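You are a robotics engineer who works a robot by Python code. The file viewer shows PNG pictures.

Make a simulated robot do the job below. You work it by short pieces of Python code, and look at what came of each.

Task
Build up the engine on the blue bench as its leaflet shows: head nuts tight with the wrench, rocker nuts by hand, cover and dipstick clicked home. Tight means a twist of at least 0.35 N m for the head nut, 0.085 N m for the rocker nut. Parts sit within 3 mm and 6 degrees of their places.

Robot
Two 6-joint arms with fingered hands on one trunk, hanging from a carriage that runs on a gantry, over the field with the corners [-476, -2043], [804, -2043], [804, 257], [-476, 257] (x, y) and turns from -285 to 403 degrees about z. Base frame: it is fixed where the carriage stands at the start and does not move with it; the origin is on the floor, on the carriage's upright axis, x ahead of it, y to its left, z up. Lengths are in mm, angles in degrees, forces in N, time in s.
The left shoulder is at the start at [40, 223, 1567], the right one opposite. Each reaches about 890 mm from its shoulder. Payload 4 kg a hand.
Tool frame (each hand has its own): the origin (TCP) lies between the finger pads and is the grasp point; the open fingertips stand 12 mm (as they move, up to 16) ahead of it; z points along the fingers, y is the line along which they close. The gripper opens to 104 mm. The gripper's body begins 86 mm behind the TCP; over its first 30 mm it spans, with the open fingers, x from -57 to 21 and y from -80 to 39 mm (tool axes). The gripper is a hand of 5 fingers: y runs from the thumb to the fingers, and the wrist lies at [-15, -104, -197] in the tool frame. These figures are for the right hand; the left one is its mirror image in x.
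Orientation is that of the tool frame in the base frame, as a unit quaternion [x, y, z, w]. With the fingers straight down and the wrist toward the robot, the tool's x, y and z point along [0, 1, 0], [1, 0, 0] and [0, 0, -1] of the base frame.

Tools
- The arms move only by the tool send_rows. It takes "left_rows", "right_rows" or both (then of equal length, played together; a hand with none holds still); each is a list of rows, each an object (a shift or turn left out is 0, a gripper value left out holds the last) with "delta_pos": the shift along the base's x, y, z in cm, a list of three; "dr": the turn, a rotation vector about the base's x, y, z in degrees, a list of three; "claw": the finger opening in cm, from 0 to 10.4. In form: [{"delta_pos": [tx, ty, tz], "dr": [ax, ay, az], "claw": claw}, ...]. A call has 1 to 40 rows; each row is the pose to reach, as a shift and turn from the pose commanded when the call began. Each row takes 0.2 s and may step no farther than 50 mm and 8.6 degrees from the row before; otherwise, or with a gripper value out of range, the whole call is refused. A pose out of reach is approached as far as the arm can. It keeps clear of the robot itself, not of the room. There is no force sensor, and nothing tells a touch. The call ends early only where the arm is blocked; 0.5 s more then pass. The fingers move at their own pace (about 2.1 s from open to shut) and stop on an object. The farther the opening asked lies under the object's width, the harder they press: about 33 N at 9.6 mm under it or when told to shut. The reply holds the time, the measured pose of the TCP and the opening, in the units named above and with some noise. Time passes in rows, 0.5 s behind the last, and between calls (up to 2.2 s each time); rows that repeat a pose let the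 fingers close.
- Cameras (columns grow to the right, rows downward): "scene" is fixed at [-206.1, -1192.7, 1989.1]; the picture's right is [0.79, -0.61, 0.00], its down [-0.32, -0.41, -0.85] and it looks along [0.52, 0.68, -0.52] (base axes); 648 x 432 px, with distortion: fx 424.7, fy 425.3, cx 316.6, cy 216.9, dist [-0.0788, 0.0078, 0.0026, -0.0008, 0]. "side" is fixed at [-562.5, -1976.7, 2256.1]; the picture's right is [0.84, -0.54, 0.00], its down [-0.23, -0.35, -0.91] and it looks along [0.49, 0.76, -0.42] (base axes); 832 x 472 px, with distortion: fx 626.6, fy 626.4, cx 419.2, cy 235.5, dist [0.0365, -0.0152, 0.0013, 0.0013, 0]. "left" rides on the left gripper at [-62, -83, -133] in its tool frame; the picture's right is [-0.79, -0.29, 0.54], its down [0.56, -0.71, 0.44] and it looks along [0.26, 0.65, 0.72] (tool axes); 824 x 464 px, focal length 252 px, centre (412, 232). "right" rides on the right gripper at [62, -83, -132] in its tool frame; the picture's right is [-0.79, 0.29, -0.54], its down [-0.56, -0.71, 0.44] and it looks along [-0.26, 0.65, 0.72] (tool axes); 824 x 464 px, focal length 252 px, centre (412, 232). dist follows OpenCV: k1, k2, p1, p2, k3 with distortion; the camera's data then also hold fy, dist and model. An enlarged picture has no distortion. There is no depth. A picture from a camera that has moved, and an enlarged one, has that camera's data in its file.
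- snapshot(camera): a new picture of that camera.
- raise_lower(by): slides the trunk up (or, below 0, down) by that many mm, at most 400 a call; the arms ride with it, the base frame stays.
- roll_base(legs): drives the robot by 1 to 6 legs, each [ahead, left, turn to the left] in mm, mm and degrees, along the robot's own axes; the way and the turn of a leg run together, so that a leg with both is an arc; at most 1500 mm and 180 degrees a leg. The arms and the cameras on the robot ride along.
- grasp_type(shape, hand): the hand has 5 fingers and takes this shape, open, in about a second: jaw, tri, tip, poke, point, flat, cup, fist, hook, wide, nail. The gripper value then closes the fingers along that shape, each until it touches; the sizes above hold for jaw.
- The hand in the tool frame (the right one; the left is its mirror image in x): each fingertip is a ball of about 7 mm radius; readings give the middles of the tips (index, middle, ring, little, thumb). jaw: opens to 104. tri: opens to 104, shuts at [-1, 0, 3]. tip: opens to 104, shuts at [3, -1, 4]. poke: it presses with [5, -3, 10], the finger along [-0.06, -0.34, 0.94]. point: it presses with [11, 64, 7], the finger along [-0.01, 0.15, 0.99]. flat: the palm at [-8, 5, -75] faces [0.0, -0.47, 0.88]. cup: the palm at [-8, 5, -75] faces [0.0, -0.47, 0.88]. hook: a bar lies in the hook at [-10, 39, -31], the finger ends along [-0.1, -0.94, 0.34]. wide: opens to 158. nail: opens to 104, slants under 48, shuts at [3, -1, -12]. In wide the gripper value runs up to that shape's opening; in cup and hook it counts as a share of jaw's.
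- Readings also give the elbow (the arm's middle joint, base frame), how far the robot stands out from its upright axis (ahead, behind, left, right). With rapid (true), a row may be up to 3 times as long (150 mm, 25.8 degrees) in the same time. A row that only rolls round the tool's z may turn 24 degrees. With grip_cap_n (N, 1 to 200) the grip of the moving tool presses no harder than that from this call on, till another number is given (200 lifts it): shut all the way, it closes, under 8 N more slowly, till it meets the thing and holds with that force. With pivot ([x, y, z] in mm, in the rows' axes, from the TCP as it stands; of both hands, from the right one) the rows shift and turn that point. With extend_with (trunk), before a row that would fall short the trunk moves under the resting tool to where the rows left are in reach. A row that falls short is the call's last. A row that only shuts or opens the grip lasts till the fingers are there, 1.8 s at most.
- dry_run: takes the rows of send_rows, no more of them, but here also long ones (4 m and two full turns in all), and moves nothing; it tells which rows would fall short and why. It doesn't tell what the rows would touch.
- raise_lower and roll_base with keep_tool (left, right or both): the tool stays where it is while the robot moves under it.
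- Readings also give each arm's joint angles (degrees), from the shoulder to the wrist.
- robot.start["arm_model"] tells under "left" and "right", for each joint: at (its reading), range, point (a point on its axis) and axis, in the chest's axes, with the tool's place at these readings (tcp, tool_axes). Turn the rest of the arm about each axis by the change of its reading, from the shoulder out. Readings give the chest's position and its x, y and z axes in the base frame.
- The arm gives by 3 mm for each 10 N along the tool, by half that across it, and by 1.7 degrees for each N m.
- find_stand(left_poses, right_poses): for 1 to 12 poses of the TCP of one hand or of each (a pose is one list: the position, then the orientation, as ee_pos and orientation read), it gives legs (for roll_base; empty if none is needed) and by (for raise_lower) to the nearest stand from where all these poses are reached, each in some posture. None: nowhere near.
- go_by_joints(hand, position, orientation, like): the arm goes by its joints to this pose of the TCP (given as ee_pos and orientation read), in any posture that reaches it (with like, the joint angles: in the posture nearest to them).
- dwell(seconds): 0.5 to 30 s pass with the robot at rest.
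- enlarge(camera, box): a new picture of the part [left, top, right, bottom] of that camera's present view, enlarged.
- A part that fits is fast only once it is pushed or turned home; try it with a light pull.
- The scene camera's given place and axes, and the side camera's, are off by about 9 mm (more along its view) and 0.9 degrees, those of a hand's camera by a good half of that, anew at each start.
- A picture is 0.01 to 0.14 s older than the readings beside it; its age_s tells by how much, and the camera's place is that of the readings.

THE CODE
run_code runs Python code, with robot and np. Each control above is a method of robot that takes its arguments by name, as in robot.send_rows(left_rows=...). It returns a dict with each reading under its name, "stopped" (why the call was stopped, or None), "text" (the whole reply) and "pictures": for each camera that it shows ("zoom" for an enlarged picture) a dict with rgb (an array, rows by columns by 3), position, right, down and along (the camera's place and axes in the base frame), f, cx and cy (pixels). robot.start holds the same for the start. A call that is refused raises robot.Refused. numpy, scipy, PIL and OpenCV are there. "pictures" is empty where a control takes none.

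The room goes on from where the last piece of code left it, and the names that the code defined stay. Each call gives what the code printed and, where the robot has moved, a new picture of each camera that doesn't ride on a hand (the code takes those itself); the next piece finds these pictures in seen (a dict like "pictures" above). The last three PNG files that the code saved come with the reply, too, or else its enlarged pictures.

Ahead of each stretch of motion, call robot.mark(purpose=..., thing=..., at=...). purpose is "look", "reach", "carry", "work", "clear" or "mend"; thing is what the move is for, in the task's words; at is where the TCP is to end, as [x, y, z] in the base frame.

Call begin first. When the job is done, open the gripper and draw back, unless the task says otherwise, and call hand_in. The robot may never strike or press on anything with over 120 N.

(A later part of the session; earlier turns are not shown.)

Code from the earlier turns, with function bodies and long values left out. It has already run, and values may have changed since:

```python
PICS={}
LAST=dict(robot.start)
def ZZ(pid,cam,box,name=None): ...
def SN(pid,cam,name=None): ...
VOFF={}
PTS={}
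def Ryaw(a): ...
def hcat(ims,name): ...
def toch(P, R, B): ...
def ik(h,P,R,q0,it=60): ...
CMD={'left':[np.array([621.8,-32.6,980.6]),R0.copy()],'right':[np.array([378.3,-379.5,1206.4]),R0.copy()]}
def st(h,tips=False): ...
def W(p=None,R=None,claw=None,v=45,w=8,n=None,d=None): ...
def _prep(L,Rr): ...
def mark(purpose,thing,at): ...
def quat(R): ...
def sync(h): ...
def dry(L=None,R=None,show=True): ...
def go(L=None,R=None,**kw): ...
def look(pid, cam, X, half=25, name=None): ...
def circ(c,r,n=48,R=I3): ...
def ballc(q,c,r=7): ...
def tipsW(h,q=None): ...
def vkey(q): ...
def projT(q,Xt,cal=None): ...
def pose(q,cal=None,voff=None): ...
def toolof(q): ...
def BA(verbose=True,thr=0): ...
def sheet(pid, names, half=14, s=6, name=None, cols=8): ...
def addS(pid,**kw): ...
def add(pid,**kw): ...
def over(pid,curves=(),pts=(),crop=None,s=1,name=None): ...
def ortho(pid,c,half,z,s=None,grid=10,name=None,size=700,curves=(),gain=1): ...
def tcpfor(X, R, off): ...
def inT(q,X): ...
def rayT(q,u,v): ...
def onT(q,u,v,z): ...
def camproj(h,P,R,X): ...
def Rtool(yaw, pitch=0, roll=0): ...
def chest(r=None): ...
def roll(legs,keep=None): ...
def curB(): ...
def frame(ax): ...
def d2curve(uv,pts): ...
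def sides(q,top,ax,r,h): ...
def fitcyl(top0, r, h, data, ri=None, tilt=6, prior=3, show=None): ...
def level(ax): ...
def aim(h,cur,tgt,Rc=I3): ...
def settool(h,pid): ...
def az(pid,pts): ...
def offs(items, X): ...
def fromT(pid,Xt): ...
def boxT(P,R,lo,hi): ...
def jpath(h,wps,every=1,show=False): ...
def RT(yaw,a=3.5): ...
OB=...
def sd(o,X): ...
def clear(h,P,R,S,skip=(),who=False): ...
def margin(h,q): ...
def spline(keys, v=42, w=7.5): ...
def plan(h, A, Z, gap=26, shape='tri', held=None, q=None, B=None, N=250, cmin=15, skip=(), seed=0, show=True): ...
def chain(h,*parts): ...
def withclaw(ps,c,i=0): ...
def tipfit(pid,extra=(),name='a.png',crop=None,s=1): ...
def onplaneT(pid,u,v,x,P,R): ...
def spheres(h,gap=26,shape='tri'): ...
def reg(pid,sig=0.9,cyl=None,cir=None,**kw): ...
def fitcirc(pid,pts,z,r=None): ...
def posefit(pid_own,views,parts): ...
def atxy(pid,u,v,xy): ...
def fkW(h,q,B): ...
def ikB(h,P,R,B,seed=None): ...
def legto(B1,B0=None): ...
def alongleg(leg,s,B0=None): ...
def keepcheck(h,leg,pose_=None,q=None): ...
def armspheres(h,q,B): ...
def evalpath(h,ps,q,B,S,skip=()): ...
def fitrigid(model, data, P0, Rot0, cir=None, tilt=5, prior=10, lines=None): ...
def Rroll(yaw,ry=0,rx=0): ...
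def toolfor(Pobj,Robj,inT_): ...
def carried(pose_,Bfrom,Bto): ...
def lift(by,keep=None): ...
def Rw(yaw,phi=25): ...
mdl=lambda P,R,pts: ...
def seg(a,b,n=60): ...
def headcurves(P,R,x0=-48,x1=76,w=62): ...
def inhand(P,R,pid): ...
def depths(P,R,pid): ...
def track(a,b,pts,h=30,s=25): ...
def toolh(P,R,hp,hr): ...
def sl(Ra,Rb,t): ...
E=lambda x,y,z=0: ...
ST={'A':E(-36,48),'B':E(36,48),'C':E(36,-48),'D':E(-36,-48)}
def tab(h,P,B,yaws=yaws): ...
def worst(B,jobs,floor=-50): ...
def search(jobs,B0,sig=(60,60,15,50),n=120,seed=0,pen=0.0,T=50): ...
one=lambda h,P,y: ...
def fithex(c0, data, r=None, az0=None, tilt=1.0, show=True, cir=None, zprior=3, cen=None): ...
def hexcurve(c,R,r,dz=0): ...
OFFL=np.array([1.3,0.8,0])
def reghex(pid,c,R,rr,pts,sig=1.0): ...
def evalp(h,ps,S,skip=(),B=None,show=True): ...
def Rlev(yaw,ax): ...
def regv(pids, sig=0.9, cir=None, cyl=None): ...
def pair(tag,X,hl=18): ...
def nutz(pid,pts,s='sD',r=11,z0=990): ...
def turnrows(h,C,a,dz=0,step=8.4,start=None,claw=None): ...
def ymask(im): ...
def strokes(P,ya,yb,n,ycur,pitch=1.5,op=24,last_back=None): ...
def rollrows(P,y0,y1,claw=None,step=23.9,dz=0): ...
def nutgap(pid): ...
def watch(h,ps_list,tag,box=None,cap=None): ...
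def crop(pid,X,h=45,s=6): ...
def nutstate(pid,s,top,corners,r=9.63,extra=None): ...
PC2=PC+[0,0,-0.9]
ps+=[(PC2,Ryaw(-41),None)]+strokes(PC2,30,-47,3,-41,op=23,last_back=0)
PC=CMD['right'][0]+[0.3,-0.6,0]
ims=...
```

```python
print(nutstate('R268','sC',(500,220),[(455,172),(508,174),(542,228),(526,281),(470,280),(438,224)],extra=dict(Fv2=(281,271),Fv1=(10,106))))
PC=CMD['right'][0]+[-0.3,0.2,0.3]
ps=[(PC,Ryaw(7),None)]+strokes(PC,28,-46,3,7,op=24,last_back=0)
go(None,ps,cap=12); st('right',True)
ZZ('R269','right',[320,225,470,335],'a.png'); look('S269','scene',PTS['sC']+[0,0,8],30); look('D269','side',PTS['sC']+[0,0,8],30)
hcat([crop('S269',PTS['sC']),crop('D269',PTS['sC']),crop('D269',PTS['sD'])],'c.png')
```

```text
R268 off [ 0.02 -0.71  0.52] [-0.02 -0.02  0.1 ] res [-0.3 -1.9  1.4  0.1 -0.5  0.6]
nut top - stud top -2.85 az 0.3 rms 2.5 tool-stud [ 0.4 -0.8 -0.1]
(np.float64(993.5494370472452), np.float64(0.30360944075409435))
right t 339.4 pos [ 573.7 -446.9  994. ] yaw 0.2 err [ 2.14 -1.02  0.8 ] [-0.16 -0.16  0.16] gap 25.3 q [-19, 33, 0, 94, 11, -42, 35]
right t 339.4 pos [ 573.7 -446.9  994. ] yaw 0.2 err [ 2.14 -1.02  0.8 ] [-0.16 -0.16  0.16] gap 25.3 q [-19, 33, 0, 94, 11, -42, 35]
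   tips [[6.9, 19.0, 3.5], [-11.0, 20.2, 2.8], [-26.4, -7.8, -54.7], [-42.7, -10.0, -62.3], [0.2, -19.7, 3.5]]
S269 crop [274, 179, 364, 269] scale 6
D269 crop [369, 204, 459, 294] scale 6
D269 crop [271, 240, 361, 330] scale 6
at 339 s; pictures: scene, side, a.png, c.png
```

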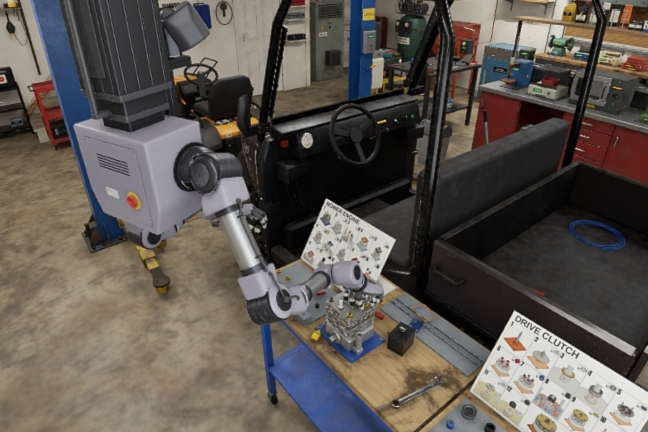

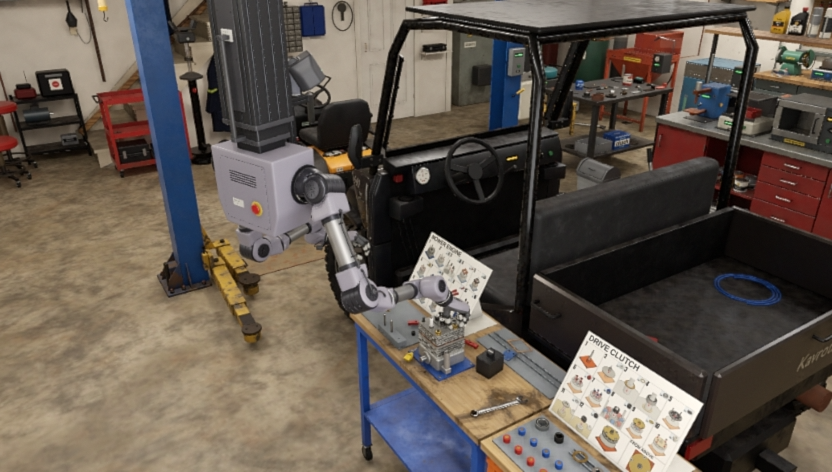

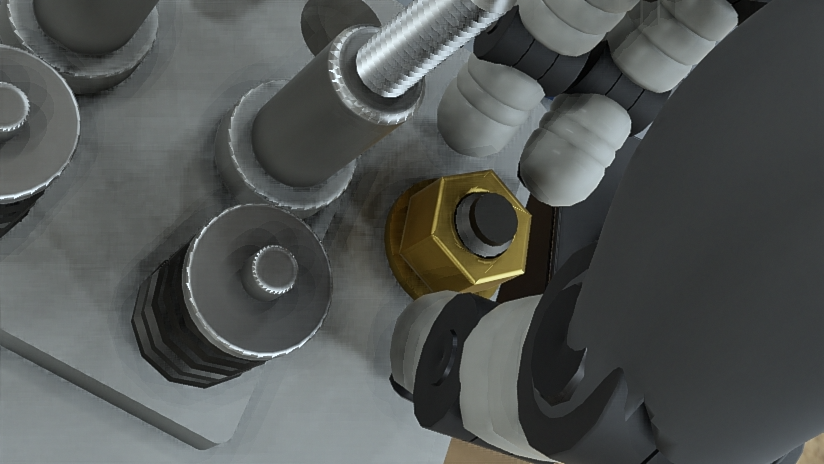

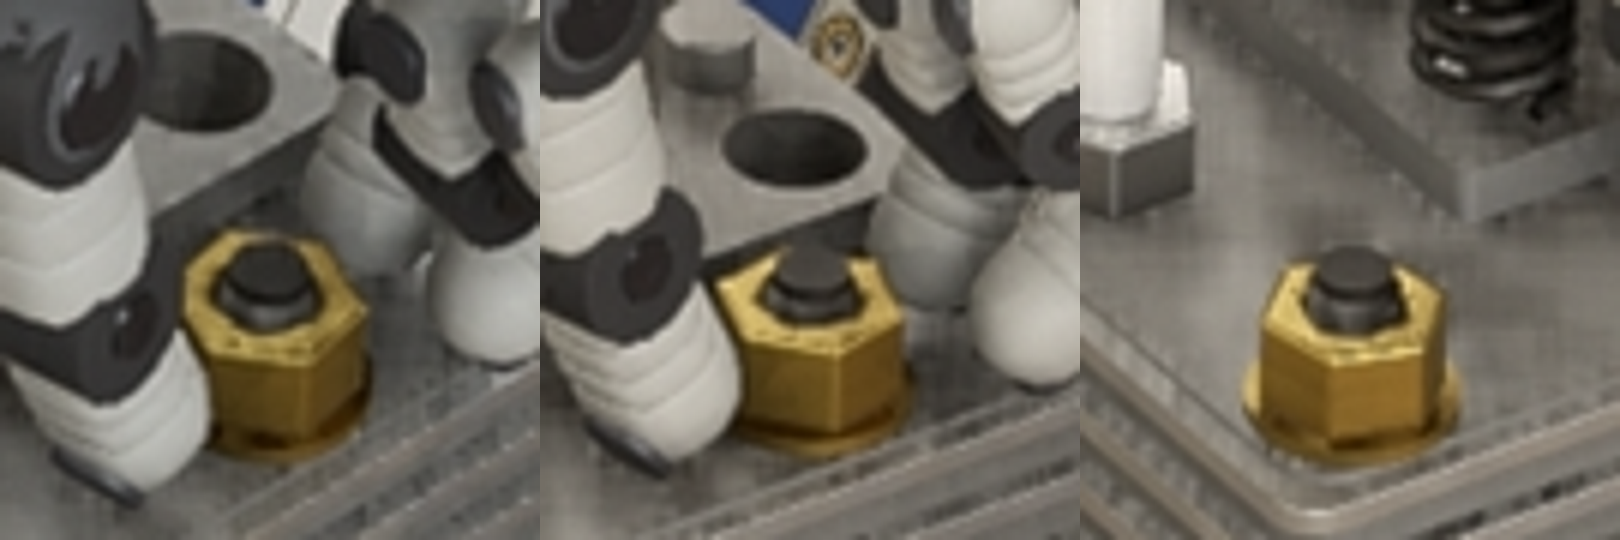

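```python
print(nutstate('R269','sC',(494,216),[(440,177),(490,170),(531,214),(524,272),(474,283),(431,235)],extra=dict(Fv2=(275,269))))
PC=CMD['right'][0].copy()
ps=[(PC,Ryaw(7),None)]+strokes(PC,28,-46,2,7,op=24,last_back=0)
go(None,ps,cap=12); st('right',True)
ZZ('R270','right',[320,225,470,335],'a.png'); look('S270','scene',PTS['sC']+[0,0,8],30); look('D270','side',PTS['sC']+[0,0,8],30)
hcat([crop('S270',PTS['sC']),crop('D270',PTS['sC']),crop('D270',PTS['sD'])],'c.png')
```

```text
R269 off [ 0.2   0.76 -0.04] [ 0.01 -0.01  0.01] res [-0.  -0.2 -0.   0.1]
nut top - stud top -3.50 az 11.2 rms 1.7 tool-stud [ 0.4 -1.6  0.9]
(np.float64(992.8950302764165), np.float64(11.247691655905545))
right t 347.3 pos [ 573.  -446.1  993.4] yaw 0.2 err [ 1.44 -0.22  0.2 ] [-0.32  0.32  0.24] gap 23.8 q [-19, 33, 0, 94, 11, -42, 35]
right t 347.3 pos [ 573.  -446.1  993.4] yaw 0.2 err [ 1.44 -0.22  0.2 ] [-0.32  0.32  0.24] gap 23.8 q [-19, 33, 0, 94, 11, -42, 35]
   tips [[6.5, 19.6, 4.1], [-10.5, 19.1, 3.1], [-26.4, -7.8, -54.7], [-42.7, -10.0, -62.3], [0.2, -19.7, 3.5]]
S270 crop [274, 179, 364, 269] scale 6
D270 crop [369, 204, 459, 294] scale 6
D270 crop [271, 240, 361, 330] scale 6
at 347 s; pictures: scene, side, a.png, c.png
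```

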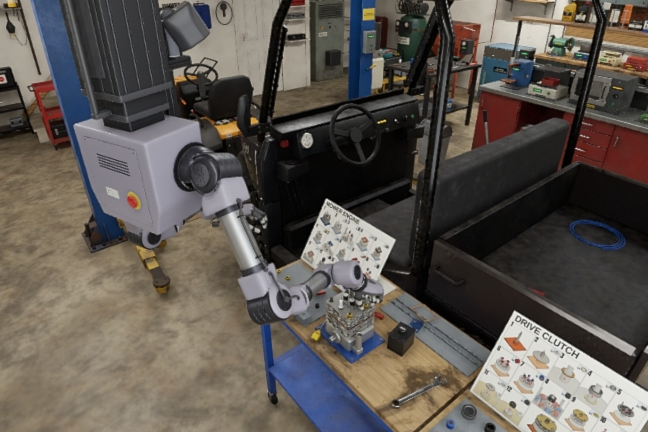

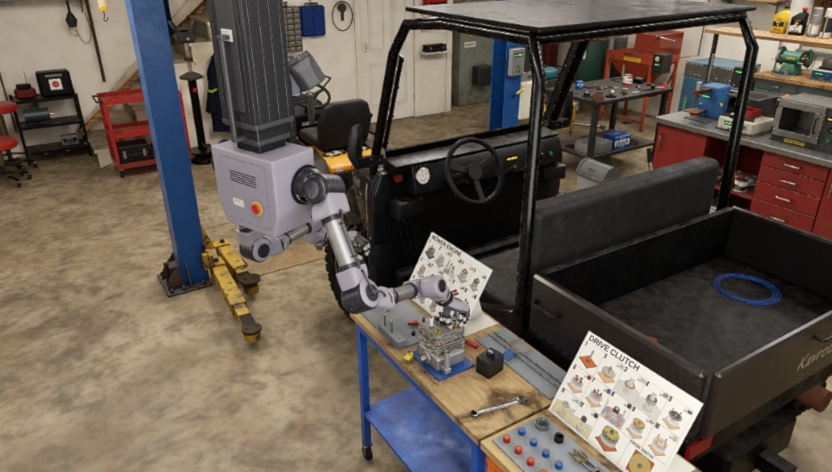

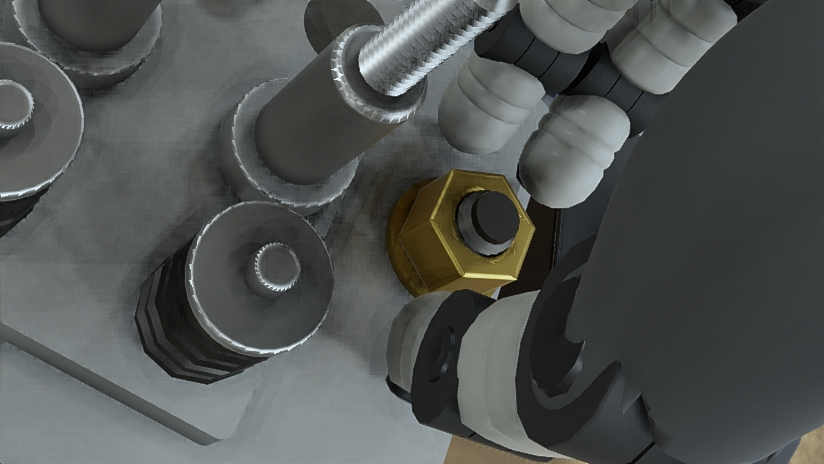

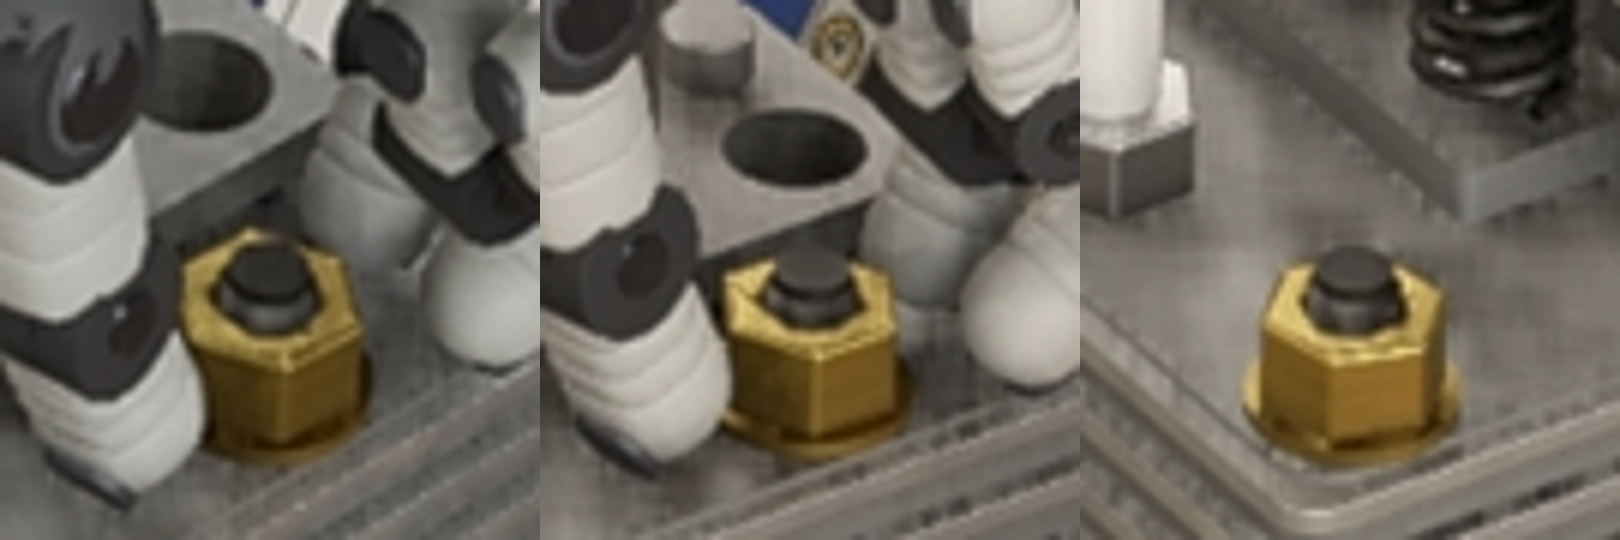

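```python
print(nutstate('R270','sC',(497,214),[(451,169),(503,175),(536,228),(517,279),(464,277),(430,221)],extra=dict(Fv2=(277,265))))
PC=CMD['right'][0].copy()
ps=[(PC,Ryaw(7),None)]+strokes(PC,28,-46,1,7,op=24,last_back=0)
go(None,ps,cap=12); st('right',True)
ZZ('R271','right',[320,225,470,335],'a.png'); look('S271','scene',PTS['sC']+[0,0,8],30); look('D271','side',PTS['sC']+[0,0,8],30)
hcat([crop('S271',PTS['sC']),crop('D271',PTS['sC']),crop('D271',PTS['sD'])],'c.png')
```

```text
R270 off [-0.1  -0.55 -0.06] [ 0.   -0.01  0.03] res [-0.3 -1.   0.2  0.7]
nut top - stud top -4.00 az 58.5 rms 3.0 tool-stud [ 0.1 -1.6  0.8]
(np.float64(992.3934510746486), np.float64(58.52913720374696))
right t 351.3 pos [ 573.8 -446.6  993.1] yaw 0.3 err [ 2.24 -0.72 -0.1 ] [-0.32  0.16  0.32] gap 25.1 q [-18, 33, 0, 94, 11, -42, 34]
right t 351.3 pos [ 573.8 -446.6  993.1] yaw 0.3 err [ 2.24 -0.72 -0.1 ] [-0.32  0.16  0.32] gap 25.1 q [-18, 33, 0, 94, 11, -42, 34]
   tips [[6.8, 19.3, 3.2], [-10.5, 19.1, 3.1], [-26.2, -6.8, -56.2], [-42.7, -10.0, -62.3], [0.2, -19.7, 3.5]]
S271 crop [274, 179, 364, 269] scale 6
D271 crop [369, 204, 459, 294] scale 6
D271 crop [271, 240, 361, 330] scale 6
at 351 s; pictures: scene, side, a.png, c.png
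```

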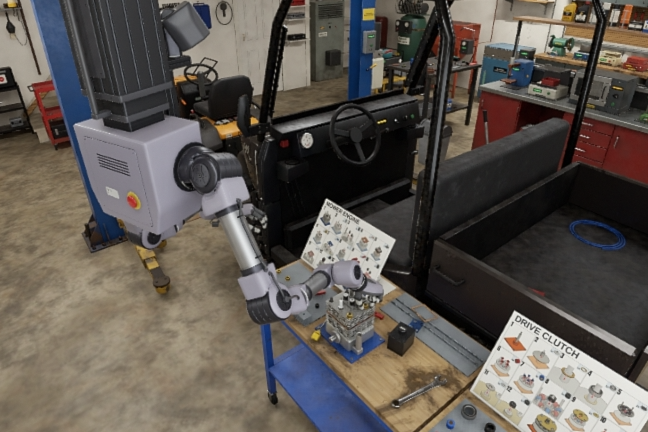

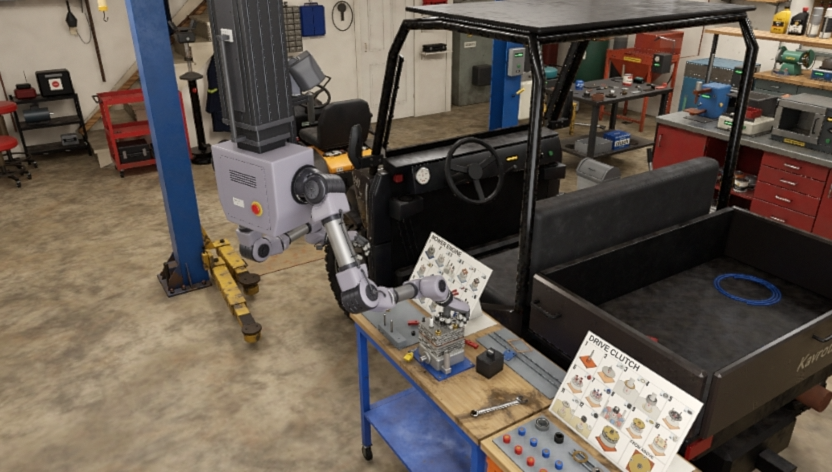

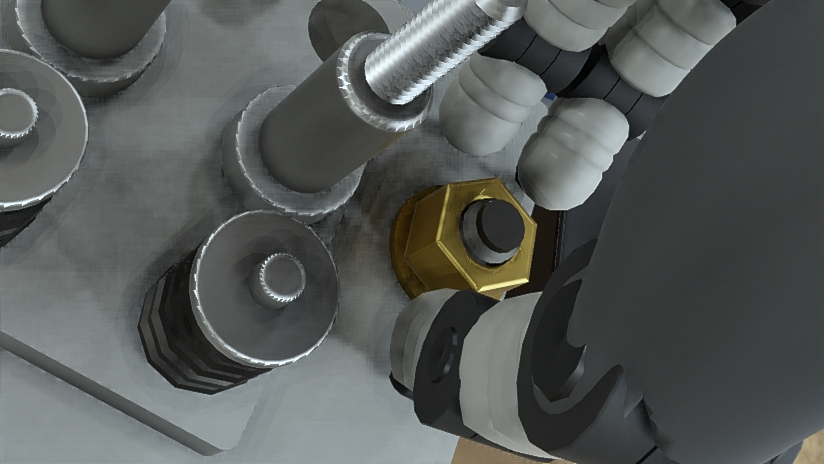

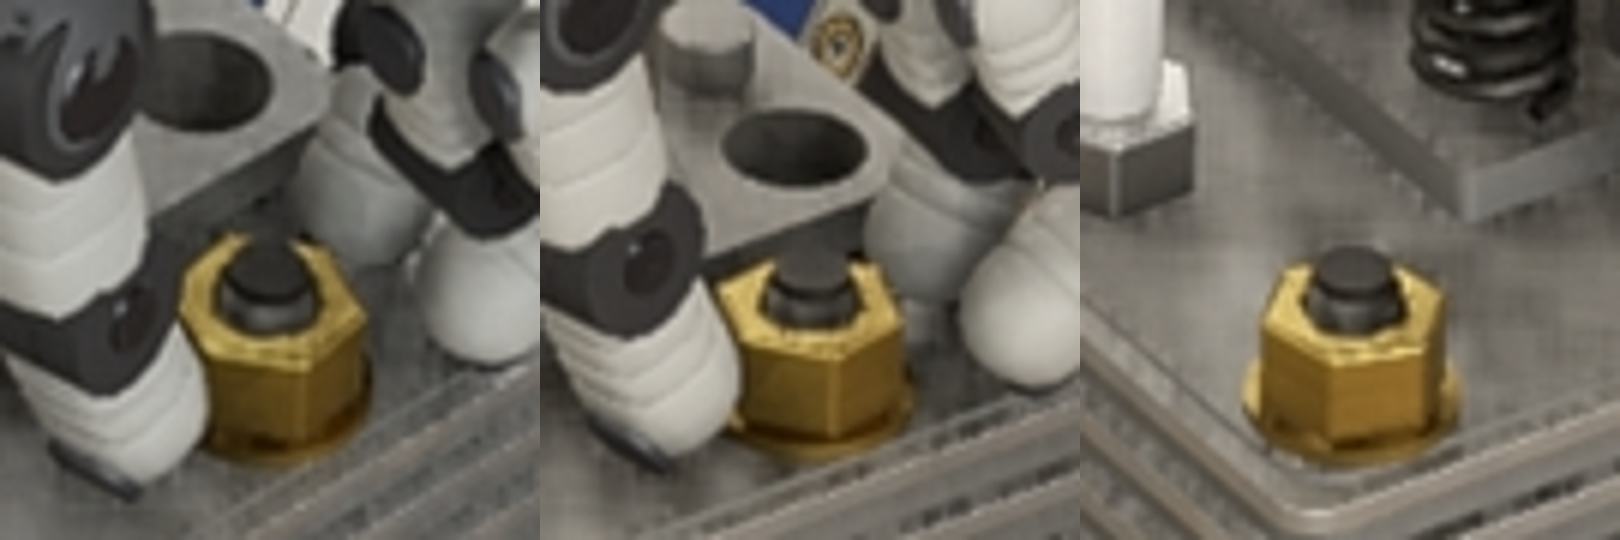

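```python
OB['nC']=('c',tuple(E(36,-48,0)),tuple(E(36,-48,5)),10.5)
print(nutstate('R271','sC',(501,225),[(446,184),(497,177),(537,223),(530,280),(478,291),(437,242)],extra=dict(Fv2=(282,277))))
JL=[one('left',ST['A']+[0,0,13],75),one('left',ST['A']+[0,0,40],60),one('left',ST['A']+[0,0,13],-44),one('left',ST['B']+[0,0,13],48),one('left',ST['B']+[0,0,13],-32)]+[('left',[(PTS[n]-[0,0,10],RT(y)) for y in(0,40,-30)]) for n in('N1','N2')]+[('left',[(PTS['N2']+[0,0,100],RT(y)) for y in(0,40,-30)])]
for sd_,B0 in enumerate(([-20,-363,-38,1542],[60,-400,-15,1540],[100,-300,-40,1560])): print(search(JL,B0,n=200,T=40,seed=sd_))
look('L272','left',PTS['N1'],25,'a.png'); look('L273','left',PTS['N2'],25,'b.png')
```

```text
R271 off [-0.54  0.03 -0.76] [0.02 0.   0.04] res [-0.5 -1.4  0.3  0.9]
nut top - stud top -3.64 az 10.6 rms 1.9 tool-stud [ 1.1 -0.2  0.9]
(np.float64(992.7549542806652), np.float64(10.648493036725055))
(array([-103., -206.,  -48., 1536.]), np.float64(13.0), 199)
(array([-146., -229.,  -44., 1491.]), np.float64(13.5), 199)
(array([ -49., -150.,  -58., 1583.]), np.float64(13.5), 199)
at 351 s; pictures: a.png, b.png
```

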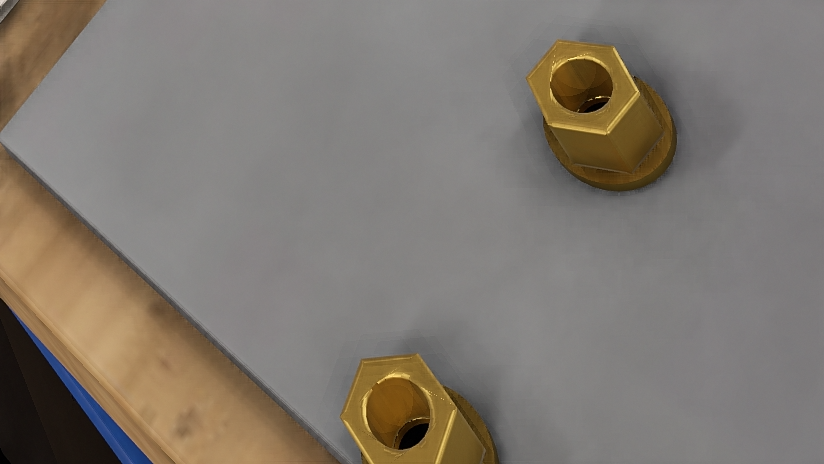

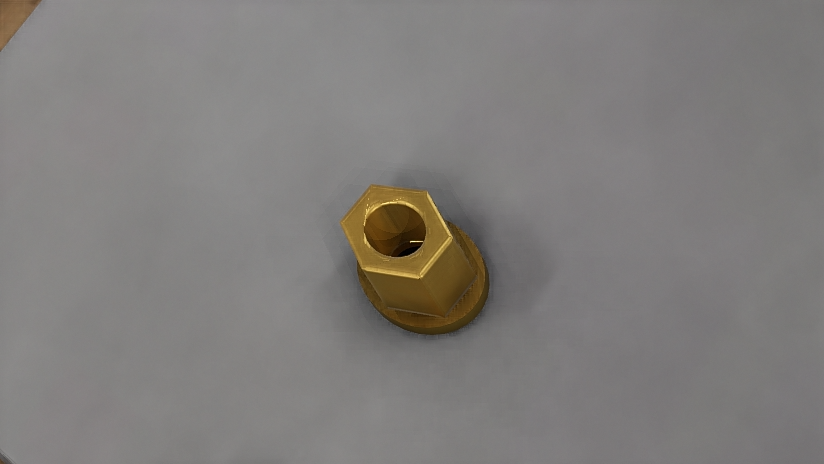

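```python
yaws=np.arange(-60,91,15)
print('yaw        ',' '.join('%4d'%y for y in yaws))
for B_ in ([-103,-206,-48,1536],[-60,-280,-40,1530],[-20,-363,-38,1542],[-60,-380,-25,1520]):
    print(np.round(B_))
    for s in 'AB': print('left',s,'   ',tab('left',ST[s]+[0,0,14],B_,yaws)); print('left',s,'+50',tab('left',ST[s]+[0,0,50],B_,yaws))
    for n in('N1','N2'): print('left',n,'  ',tab('left',PTS[n],B_,yaws)); print('left',n,'+99',tab('left',PTS[n]+[0,0,100],B_,yaws))
    print('viewer',[ikB('right',np.array(P,float),Rtool(y,40,10),B_)[0] for P,y in(((556,-764,1056),25),((450,-700,1080),10),((380,-620,1090),-10),((330,-560,1090),-25))])
```

```text
yaw          -60  -45  -30  -15    0   15   30   45   60   75   90
[-103 -206  -48 1536]
left A       30   25   20   16   14   12   12   12   13   13    4
left A +50   31   26   21   17   14   12   11   12   12    6    3
left B       34   31   27   24   21   20   19   19    6  -99  -99
left B +50   33   33   28   25   22   20   19   19   20   -6  -99
left N1     -99  -99   13   -4  -99    4   18   25   18    1  -99
left N1 +99    9    7   -5   -6   10   19   20   22   23   24   23
left N2     -99   16    3   -4    0   13   25   26   18    0  -99
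left N2 +99   10    4    1    8   20   23   25   26   27   25   19
viewer [-99, -99, np.float64(-3.4), -99]
[ -60 -280  -40 1530]
left A       26   21   15   11    7    5    5    5    6    8    3
left A +50   28   22   16   11    7    4    4    4    5    4   -2
left B       32   27   23   19   16   14   13   12   13   15    2
left B +50   34   29   24   19   16   13   12   12   13   10    7
left N1     -99  -99   12    0  -99    0   15   27   26   18  -99
left N1 +99    9    7   -2   -5    5   18   20   21   23   24   24
left N2     -99   20    7   -1   -2   10   23   32   29   21    3
left N2 +99    9    8    1    5   16   22   24   26   28   26   19
viewer [-99, np.float64(12.7), np.float64(-8.3), -99]
[ -20 -363  -38 1542]
left A       33   28   22   16   11    8    6    5    5    7    1
left A +50   26   26   23   16   11    7    5    4    5    5   -3
left B       31   33   28   23   18   15   13   13   13   13    7
left B +50   29   32   30   24   19   15   13   13   13    8    1
left N1     -99  -99  -99  -99   -5  -99    0   15   21   14  -99
left N1 +99  -99    9    6  -99  -99    6   17   19   20   21   22
left N2     -99  -99   15    0  -99   -4   13   26   29   23   11
left N2 +99    9    8   -3  -99    1   17   21   23   24   25   25
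viewer [-99, np.float64(4.6), -99, -99]
[ -60 -380  -25 1520]
left A       24   19   13    8    4    2    0    0    1    2    4
left A +50   25   19   13    8    3    1    0    0    0    1    3
left B       28   24   19   15   11    9    8    7    8    9    3
left B +50   29   24   20   15   11    8    7    7    7    8   10
left N1     -99  -99  -99  -99  -99    0    0    3  -99  -99  -99
left N1 +99  -99   15   13   14   12   18   22   24   26   27   28
left N2     -99  -99  -99   13    5    3   12   18    9  -99  -99
left N2 +99   17   16   16   16   18   24   26   28   30   32   30
viewer [-99, np.float64(11.8), -99, -99]
at 351 s; pictures: none, as the robot has not moved
```

```python
BL1=[-75,-255,-42,1535]
for P,y,pi in(((440,-690,1075),10,40),((460,-660,1080),15,40),((430,-650,1090),0,40),((470,-690,1060),20,35),((450,-640,1100),20,30)):
    R=Rtool(y,pi,10); P=np.array(P,float); cam=P+R@[62,-83,-132]; d=R.T@(ST['A']+[36,0,10]-cam); d/=np.linalg.norm(d)
    u=412+252*(d@[-0.79,0.29,-0.54])/(d@[-0.26,0.65,0.72]); v=232+252*(d@[-0.56,-0.71,0.44])/(d@[-0.26,0.65,0.72])
    B0=curB(); ms=[ikB('right',P,R,[B0[0]+(BL1[0]-B0[0])*t,B0[1]+(BL1[1]-B0[1])*t,B0[2]+(BL1[2]-B0[2])*t,B0[3]])[0] for t in(0,.25,.5,.75,1)]
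    print(P,y,'cam',cam.round(0),'uv',round(u),round(v),ms,ikB('right',P-[0,0,23],R,BL1)[0])
```

```text
[ 440. -690. 1075.] 10 cam [ 282. -679. 1129.] uv 131 166 [-99, -99, np.float64(21.8), np.float64(31.1), -99] -99
[ 460. -660. 1080.] 15 cam [ 301. -663. 1134.] uv 164 187 [-99, -99, np.float64(24.1), np.float64(28.6), -99] -99
[ 430. -650. 1090.] 0 cam [ 276. -612. 1144.] uv 94 187 [-99, -99, np.float64(7.8), np.float64(22.8), np.float64(4.6)] 4.5
[ 470. -690. 1060.] 20 cam [ 317. -705. 1128.] uv 182 154 [-99, np.float64(7.5), np.float64(25.2), -99, -99] -99
[ 450. -640. 1100.] 20 cam [ 303. -653. 1180.] uv 224 191 [-99, -99, np.float64(23.8), np.float64(25.6), -99] -99
at 351 s; pictures: none, as the robot has not moved
```

```python
leg=legto(BL1); print(leg)
keepcheck('left',leg,q=np.array(LAST['left_joint angles']))
for P,R in (((520,90,1020),Rtool(0,20,0)),((530,80,980),RT(30)),((520,70,1000),Rtool(15,10,0))):
    print(P); keepcheck('left',leg,(np.array(P,float),R))
```

```text
[-95.17158957984907, -162.4713648064126, -63.199180635264774]
left [10, 19, 29, 27, 18, 8, 'X', 'X', 'X', 'X', 'X'] [ -66.   76.    0.   40.  164.  -76. -130.]
(520, 90, 1020)
Traceback (most recent call last):
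  File "code208", line 5, in <module>
    print(P); keepcheck('left',leg,(np.array(P,float),R))
              ~~~~~~~~~^^^^^^^^^^^^^^^^^^^^^^^^^^^^^^^^^^
  File "code90", line 12, in keepcheck
    q,e=ik(h,*toch(P,R,alongleg(leg,s)),q); o.append(round(margin(h,q)) if e<.5 else 'X')
        ~~^^^^^^^^^^^^^^^^^^^^^^^^^^^^^^^^
  File "code17", line 26, in ik
    q[JI]+=dq; q=np.clip(q,rg[:,0],rg[:,1])
    ~^^^^
IndexError: too many indices for array: array is 0-dimensional, but 1 were indexed
at 351 s; pictures: none, as the robot has not moved
```

```python
def keepm(h,leg,P,R,q0):
    q,e=ik(h,*toch(P,R,curB()),q0)
    if e>.5 or q[5]>0: return -99,q
    m=margin(h,q)
    for s in np.linspace(0,1,9)[1:]:
        q,e=ik(h,*toch(P,R,alongleg(leg,s)),q)
        if e>.5: return -99,q
        m=min(m,margin(h,q))
    return m,q
rng=np.random.default_rng(0); res=[]; q0=np.array(LAST['left_joint angles'])
for i in range(400):
    P=np.array([rng.uniform(430,600),rng.uniform(0,220),rng.uniform(940,1100)]); y=rng.uniform(-10,70); pi=rng.uniform(0,40)
    m,q=keepm('left',leg,P,Rtool(y,pi,0),q0); res.append((round(m,1),P.round(0).tolist(),round(y),round(pi),q.round(0).tolist()))
res.sort(reverse=True)
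for r in res[:8]: print(r)
```

```text
(np.float64(1.6), [564.0, 212.0, 946.0], 55, 13, [-18.0, 40.0, 0.0, 50.0, -15.0, -44.0, 118.0])
(np.float64(1.2), [585.0, 185.0, 955.0], 45, 20, [-18.0, 39.0, 0.0, 50.0, -31.0, -41.0, 124.0])
(np.float64(0.2), [464.0, 204.0, 972.0], 35, 24, [-47.0, 40.0, 0.0, 69.0, -48.0, -46.0, 147.0])
(np.float64(-0.5), [560.0, 188.0, 961.0], 31, 16, [-31.0, 44.0, 0.0, 57.0, -35.0, -29.0, 129.0])
(np.float64(-0.6), [542.0, 213.0, 950.0], 51, 9, [-27.0, 43.0, 0.0, 59.0, -8.0, -42.0, 116.0])
(np.float64(-0.8), [532.0, 196.0, 1025.0], 27, 30, [-48.0, 48.0, 0.0, 71.0, -51.0, -46.0, 151.0])
(np.float64(-1.3), [568.0, 200.0, 1060.0], 30, 34, [-48.0, 53.0, 0.0, 73.0, -45.0, -51.0, 148.0])
(np.float64(-1.3), [549.0, 208.0, 960.0], 59, 2, [-25.0, 47.0, 0.0, 62.0, 9.0, -49.0, 110.0])
at 351 s; pictures: none, as the robot has not moved
```

```python
zc=curB()[3]
yaws=np.arange(-60,91,15)
for B_ in ([-75,-255,-42,zc],[-55,-235,-46,zc]):
    print(np.round(B_))
    for s in 'AB': print('left',s,'   ',tab('left',ST[s]+[0,0,14],B_,yaws))
    for n in('N1','N2'): print('left',n,'  ',tab('left',PTS[n]-[0,0,5],B_,yaws))
BL1=[-55,-235,-46,zc]; leg=legto(BL1); keepcheck('left',leg,q=np.array(LAST['left_joint angles']))
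Bm=alongleg(leg,.35); print(np.round(Bm))
Ph=np.array([545,10,960.]); 
for y in(35,45,54):
    q=ikB('left',Ph,RT(y),Bm)[1]; o=[]
    for s in np.linspace(.35,1,9):
        q,e=ik('left',*toch(Ph,RT(y),alongleg(leg,s)),q); o.append(round(margin('left',q)) if e<.5 else 'X')
    print(y,o,q.round(0))
```

```text
[ -75. -255.  -42. 1559.]
left A       25   20   16   12    9    8    7    7    8   10   12
left B       31   27   23   19   17   15   14   15   16  -99  -99
left N1     -99  -99  -99  -99  -99  -99    4    6  -99  -99  -99
left N2     -99  -99  -99   -2  -99    1   14   12    0  -99  -99
[ -55. -235.  -46. 1559.]
left A       25   20   16   12    9    7    7    7    8   10    7
left B       32   27   23   19   17   15   14   15   16    8  -99
left N1     -99  -99  -99   -1  -99   -3   12   21   17    4  -99
left N2     -99  -99    4  -99  -99    7   20   24   19    6  -99
left [10, 19, 29, 25, 15, -4, 'X', 'X', 'X', 'X', 'X'] [ -66.   71.    0.   41.  164.  -78. -134.]
[  25. -172.   -2. 1559.]
35 [-1, 4, 10, 16, 22, 28, 33, 29, 25] [-27.  34.   0.  86. -12. -59. 104.]
45 [-1, 4, 9, 14, 20, 27, 33, 30, 26] [-24.  32.   0.  84. -11. -67. 108.]
54 [-1, 3, 8, 14, 19, 25, 32, 31, 27] [-20.  31.   0.  83.  -9. -74. 112.]
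at 351 s; pictures: none, as the robot has not moved
```

```python
sync('right'); P0=CMD['right'][0].copy(); R0r=CMD['right'][1].copy()
ps=spline([(P0,R0r),(P0+[0,-2,22],R0r),(P0+[-4,-18,55],R0r),(np.array([560,-485,1080.]),R0r)]); evalp('right',ps,spheres('right',24),skip=('sC','nC'),show=False)
mark('clear','head nut',[560,-485,1080]); go(None,ps)
N1=PTS['N1'].copy(); print(N1)
mark('reach','head nut',N1.tolist())
leg=legto(BL1); roll([[v*.42 for v in leg]],keep='left'); sync('left')
P0=CMD['left'][0].copy(); R0l=CMD['left'][1].copy(); Ph=np.array([540,85,950.])
ps=withclaw(spline([(P0,R0l),(Ph,RT(45))]),28); evalp('left',ps,spheres('left',28),show=False)
go(ps,cap=12)
leg=legto(BL1); keepcheck('left',leg,q=np.array(LAST['left_joint angles']))
```

```text
min margin 8.2 max step 16 min clear 23.7
right t 352.5 pos [ 559.5 -483.8 1081.5] yaw 0.3 err [-0.5  1.2  1.5] [ 0.08  0.08 -0.  ] gap 25.1 q [-38, 60, 0, 108, 13, -39, 63]
[545.85  66.93 837.59]
left t 357.1 pos [ 491.1   83.2 1071.1] yaw -34.3 err [ 3.98 -7.62 -1.1 ] [-0.11  0.06 -1.  ] gap 21.6 q [-20, 42, 0, 98, 130, -24, -92]
right t 357.1 pos [ 294.3 -752.9 1080.6] yaw -28.7 err [ 1.06  0.23 -0.5 ] [ 0.19 -0.04  0.02] gap 25.1 q [-38, 60, 0, 108, 13, -39, 63]
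chest [  17.3 -182.4 1560.1] -7.81
min margin 5.0 max step 34 min clear 112.2
left t 360.0 pos [542.9  84.8 949.1] yaw 45.2 err [ 2.9 -0.2 -0.9] [-0.04 -0.03  0.18] gap 27.5 q [5, -2, 0, 68, -42, -54, 72]
left [12, 15, 19, 23, 28, 32, 32, 30, 27, 24, 22] [-32.  39.   0.  80.  -7. -57. 114.]
at 360 s; pictures: scene, side
```

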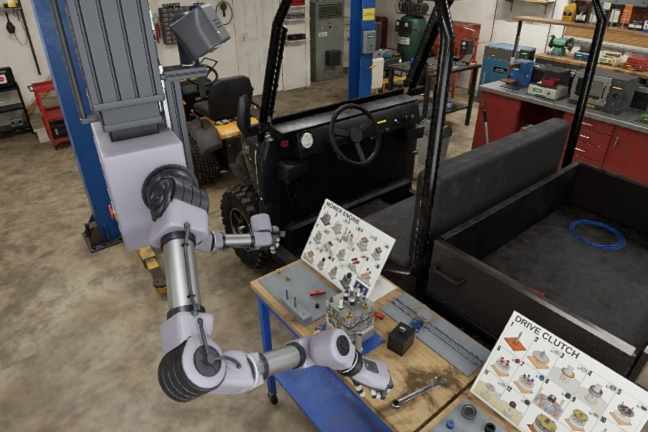

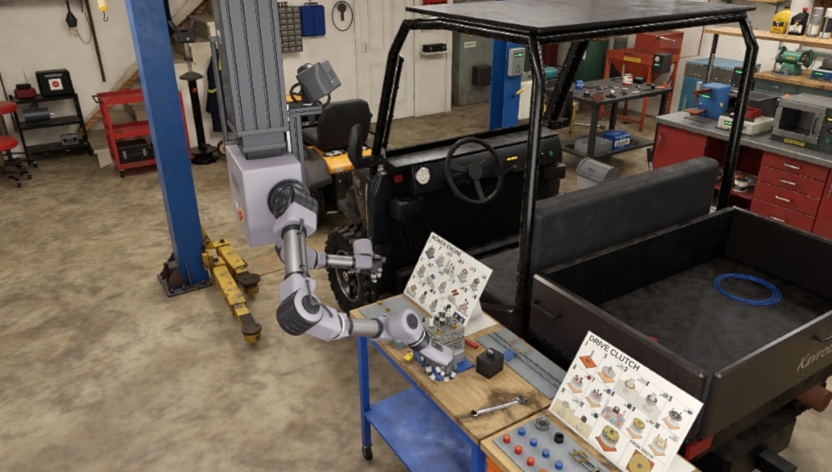

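```python
roll([leg],keep='left'); sync('left')
Rn=RT(46); Pn=N1+[0,0,0]-Rn@OFFL
P0=CMD['left'][0].copy(); R0l=CMD['left'][1].copy()
ps=spline([(P0,R0l),(Pn+[0,0,45],Rn),(Pn+[0,0,21],Rn)],v=35); evalp('left',ps,spheres('left',28),show=False)
go(ps,cap=12); st('left',True)
ZZ('L274','left',[354,225,504,335],'a.png'); SN('L275','left','b.png')
hcat([look('S274','scene',N1,30)['rgb'],look('D274','side',N1,30)['rgb']],'c.png')
```

```text
left t 366.4 pos [552.1  65.5 949.3] yaw 42.9 err [ 12.1 -19.5  -0.7] [-0.14 -0.04 -2.08] gap 27.5 q [-32, 39, 0, 80, -6, -57, 114]
right t 366.4 pos [-212.4 -848.6 1081. ] yaw -68.9 err [ 1.36 -0.38  1.2 ] [ 0.04 -0.11  0.03] gap 25.1 q [-38, 60, 0, 108, 13, -39, 63]
chest [ -55.4 -234.2 1558.8] -48.06
min margin 25.0 max step 12 min clear 20.8
left t 367.4 pos [547.1  67.7 855. ] yaw 45.8 err [ 0.87  2.25 -3.55] [-0.18  0.26 -0.2 ] gap 27.5 q [-15, 28, 0, 49, -20, -42, 115]
left t 367.4 pos [547.1  67.7 855. ] yaw 45.8 err [ 0.87  2.25 -3.55] [-0.18  0.26 -0.2 ] gap 27.5 q [-15, 28, 0, 49, -20, -42, 115]
   tips [[-7.5, 21.0, 4.0], [10.7, 21.6, 3.8], [25.7, -6.8, -55.7], [41.7, -9.4, -62.6], [0.4, -22.7, 2.8]]
at 367 s; pictures: scene, side, a.png, b.png, c.png
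```

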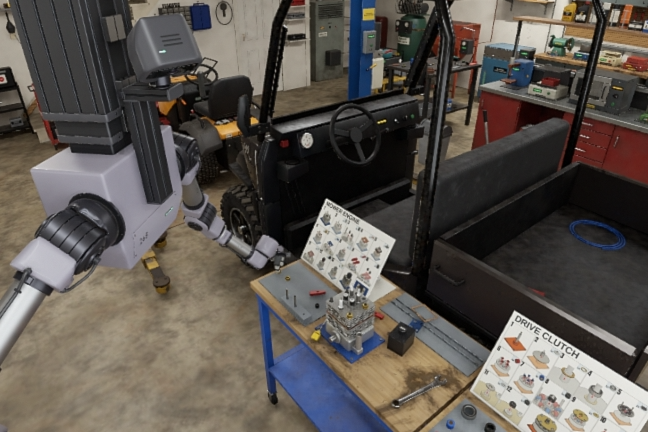

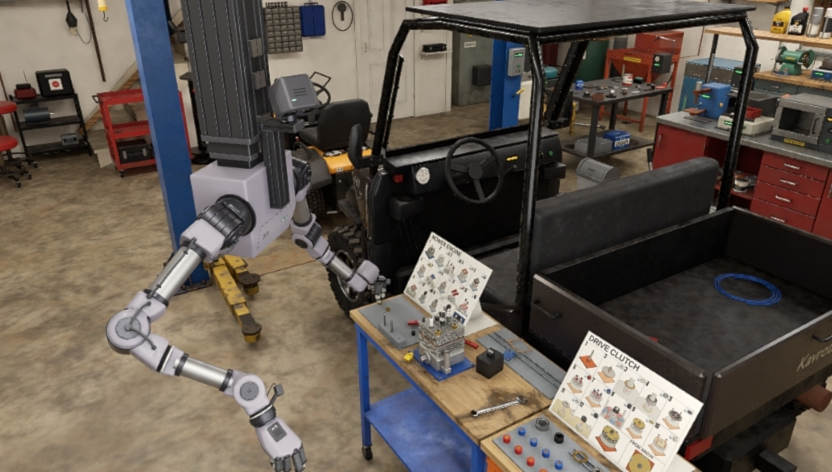

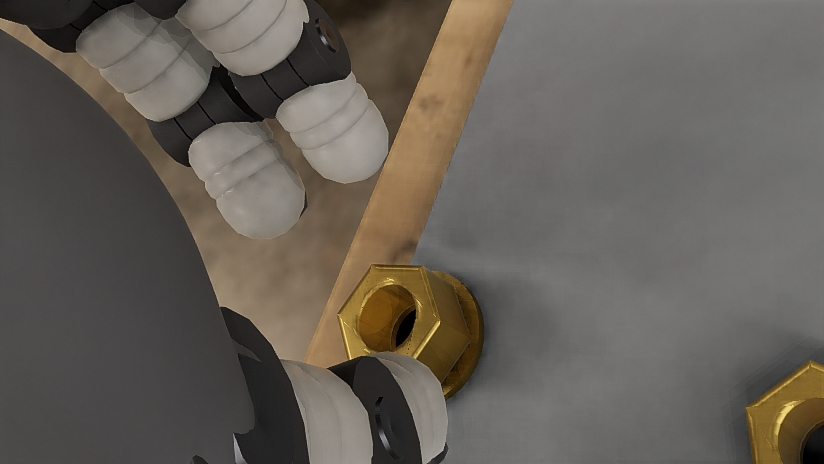

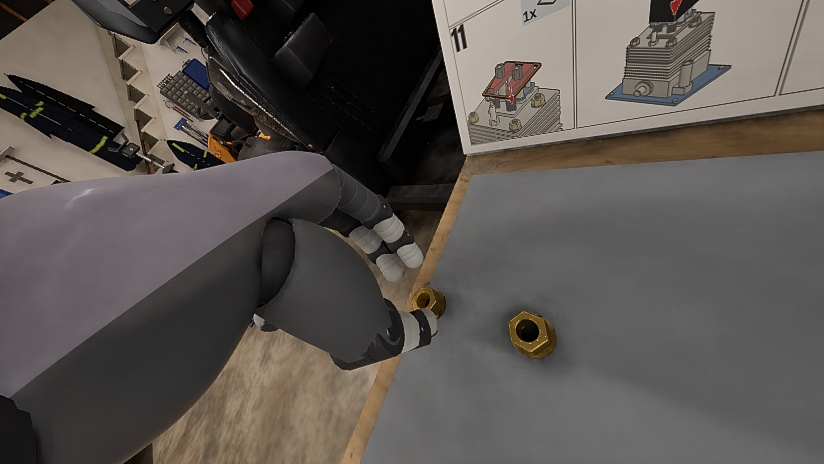

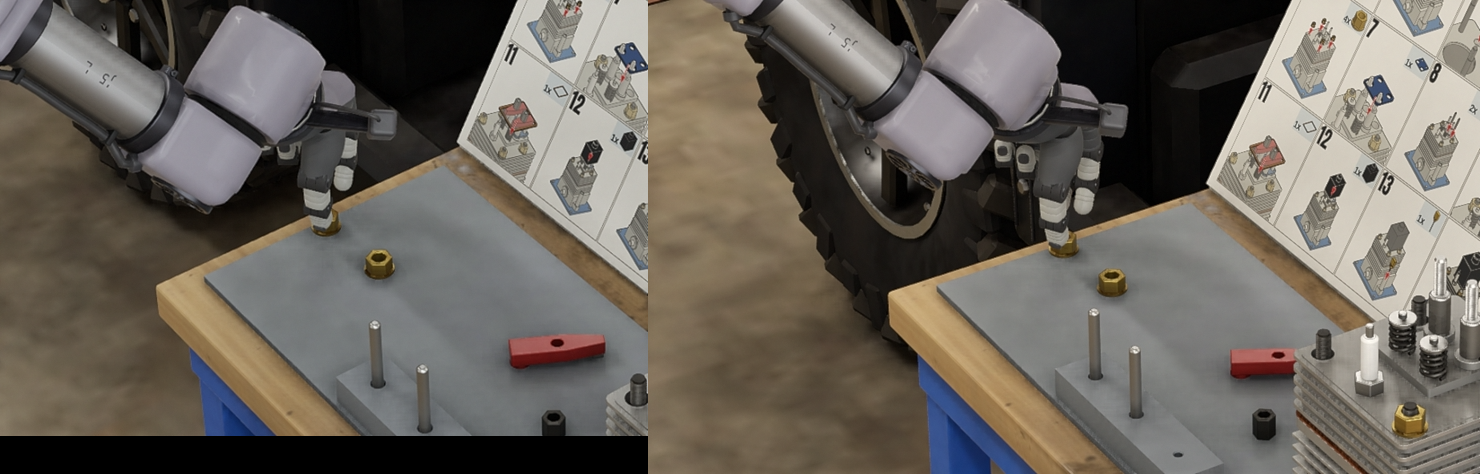

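```python
ZZ('L276','left',[435,0,755,180],'a.png'); look('L277','left',PTS['N2'],25,'b.png')
for k in('L272','L273'): q=PICS[k]; pose(q); VOFF[q['vk']]=np.array([-1.6,-0.1,-0.8,0,0,0])
cN,RN,rN=fithex(N1,{'L274':[(372,264),(423,266),(441,324),(337,315)],'L272':[(362,360),(417,353),(457,407),(340,416)]},r=9.63,tilt=.5,zprior=1)
p,R=toolof('L274'); print(p,R.T@(cN-p))
```

```text
centre [546.91  68.01 836.94] az 42.7 up [ 0.  -0.3] r 9.63 res [ 1.   3.4  0.   3.3 -0.8  0.6  1.4  1.7 -1.4 -0.7 -1.   0.6 -2.6 -0.1 -1.1 -0.2]
[549.12  67.01 855.52] [ 2.29 -1.92 18.49]
at 367 s; pictures: a.png, b.png
```

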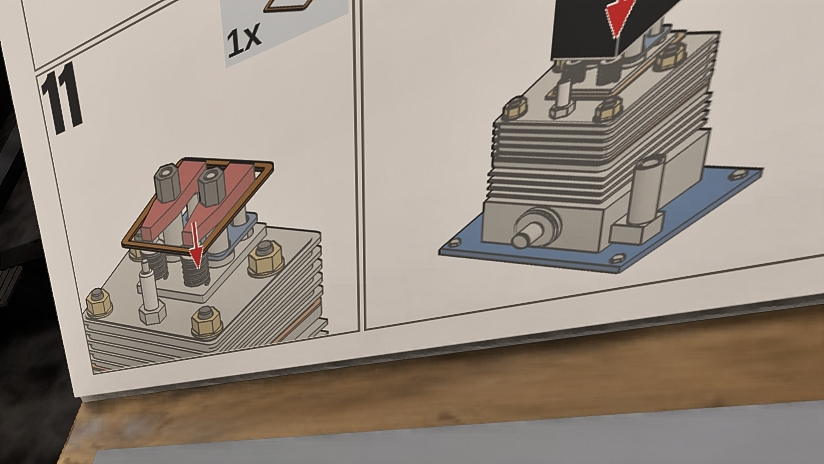

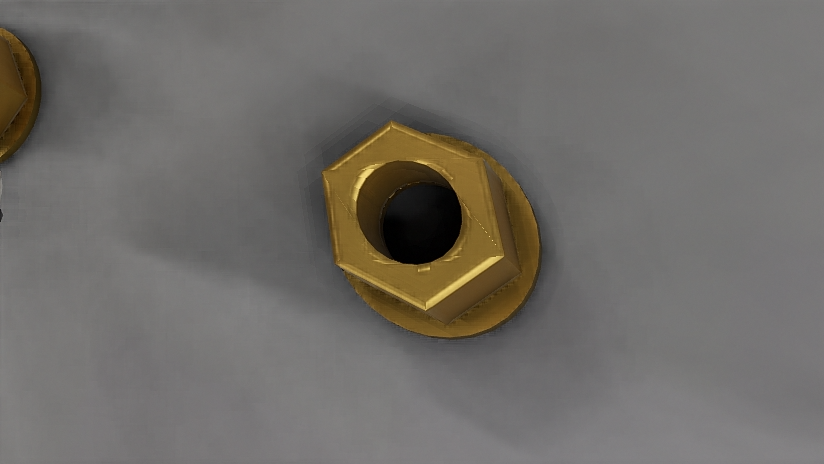

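```python
cN,RN,rN=fithex([*N1[:2],837.1],{'L274':[(372,264),(423,266),(441,324),(337,315)]},r=9.63,tilt=.3,zprior=.3)
c2,R2n,_=fithex([*PTS['N2'][:2],837.1],{'L277':[(391,120),(484,159),(504,256),(425,310),(336,263),(322,171)]},r=9.63,tilt=.3,zprior=.5)
PTS['N2']=c2
print([ikB('left',cN,RT(y),curB())[0] for y in(55,60,66,72)])
settool('left','L274'); Rn=RT(66); Pn=cN+[0,0,0.3]-Rn@OFFL
go([W(Pn+[0,0,12],RT(60),n=2),W(Pn,Rn,n=2)]); st('left',True)
ZZ('L278','left',[354,225,504,335]); over('L278',[hexcurve(cN,RN,rN)],name='a.png')
```

```text
centre [547.37  68.18 837.18] az 42.8 up [-0.  -0.1] r 9.63 res [ 0.7  1.2 -0.4  1.  -1.2 -1.9  1.1 -0.5]
centre [550.49   1.74 838.51] az 23.3 up [-0.  -0.1] r 9.63 res [ 1.1  1.4 -1.2  0.1 -0.9 -0.3  0.1 -0.8  0.1 -0.4  1.1  0.7]
[np.float64(22.7), np.float64(21.0), np.float64(18.2), np.float64(14.2)]
left t 368.6 pos [546.2  63.7 839.8] yaw 65.9 err [-2.04 -3.22  2.37] [-0.25 -0.14 -0.13] gap 28.0 q [-3, 25, 0, 36, -16, -50, 124]
left t 368.6 pos [546.2  63.7 839.8] yaw 65.9 err [-2.04 -3.22  2.37] [-0.25 -0.14 -0.13] gap 28.0 q [-3, 25, 0, 36, -16, -50, 124]
   tips [[-7.5, 21.0, 4.0], [10.7, 21.6, 3.8], [25.7, -6.8, -55.7], [41.7, -9.4, -62.6], [1.3, -20.9, 3.1]]
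at 369 s; pictures: scene, side, a.png
```

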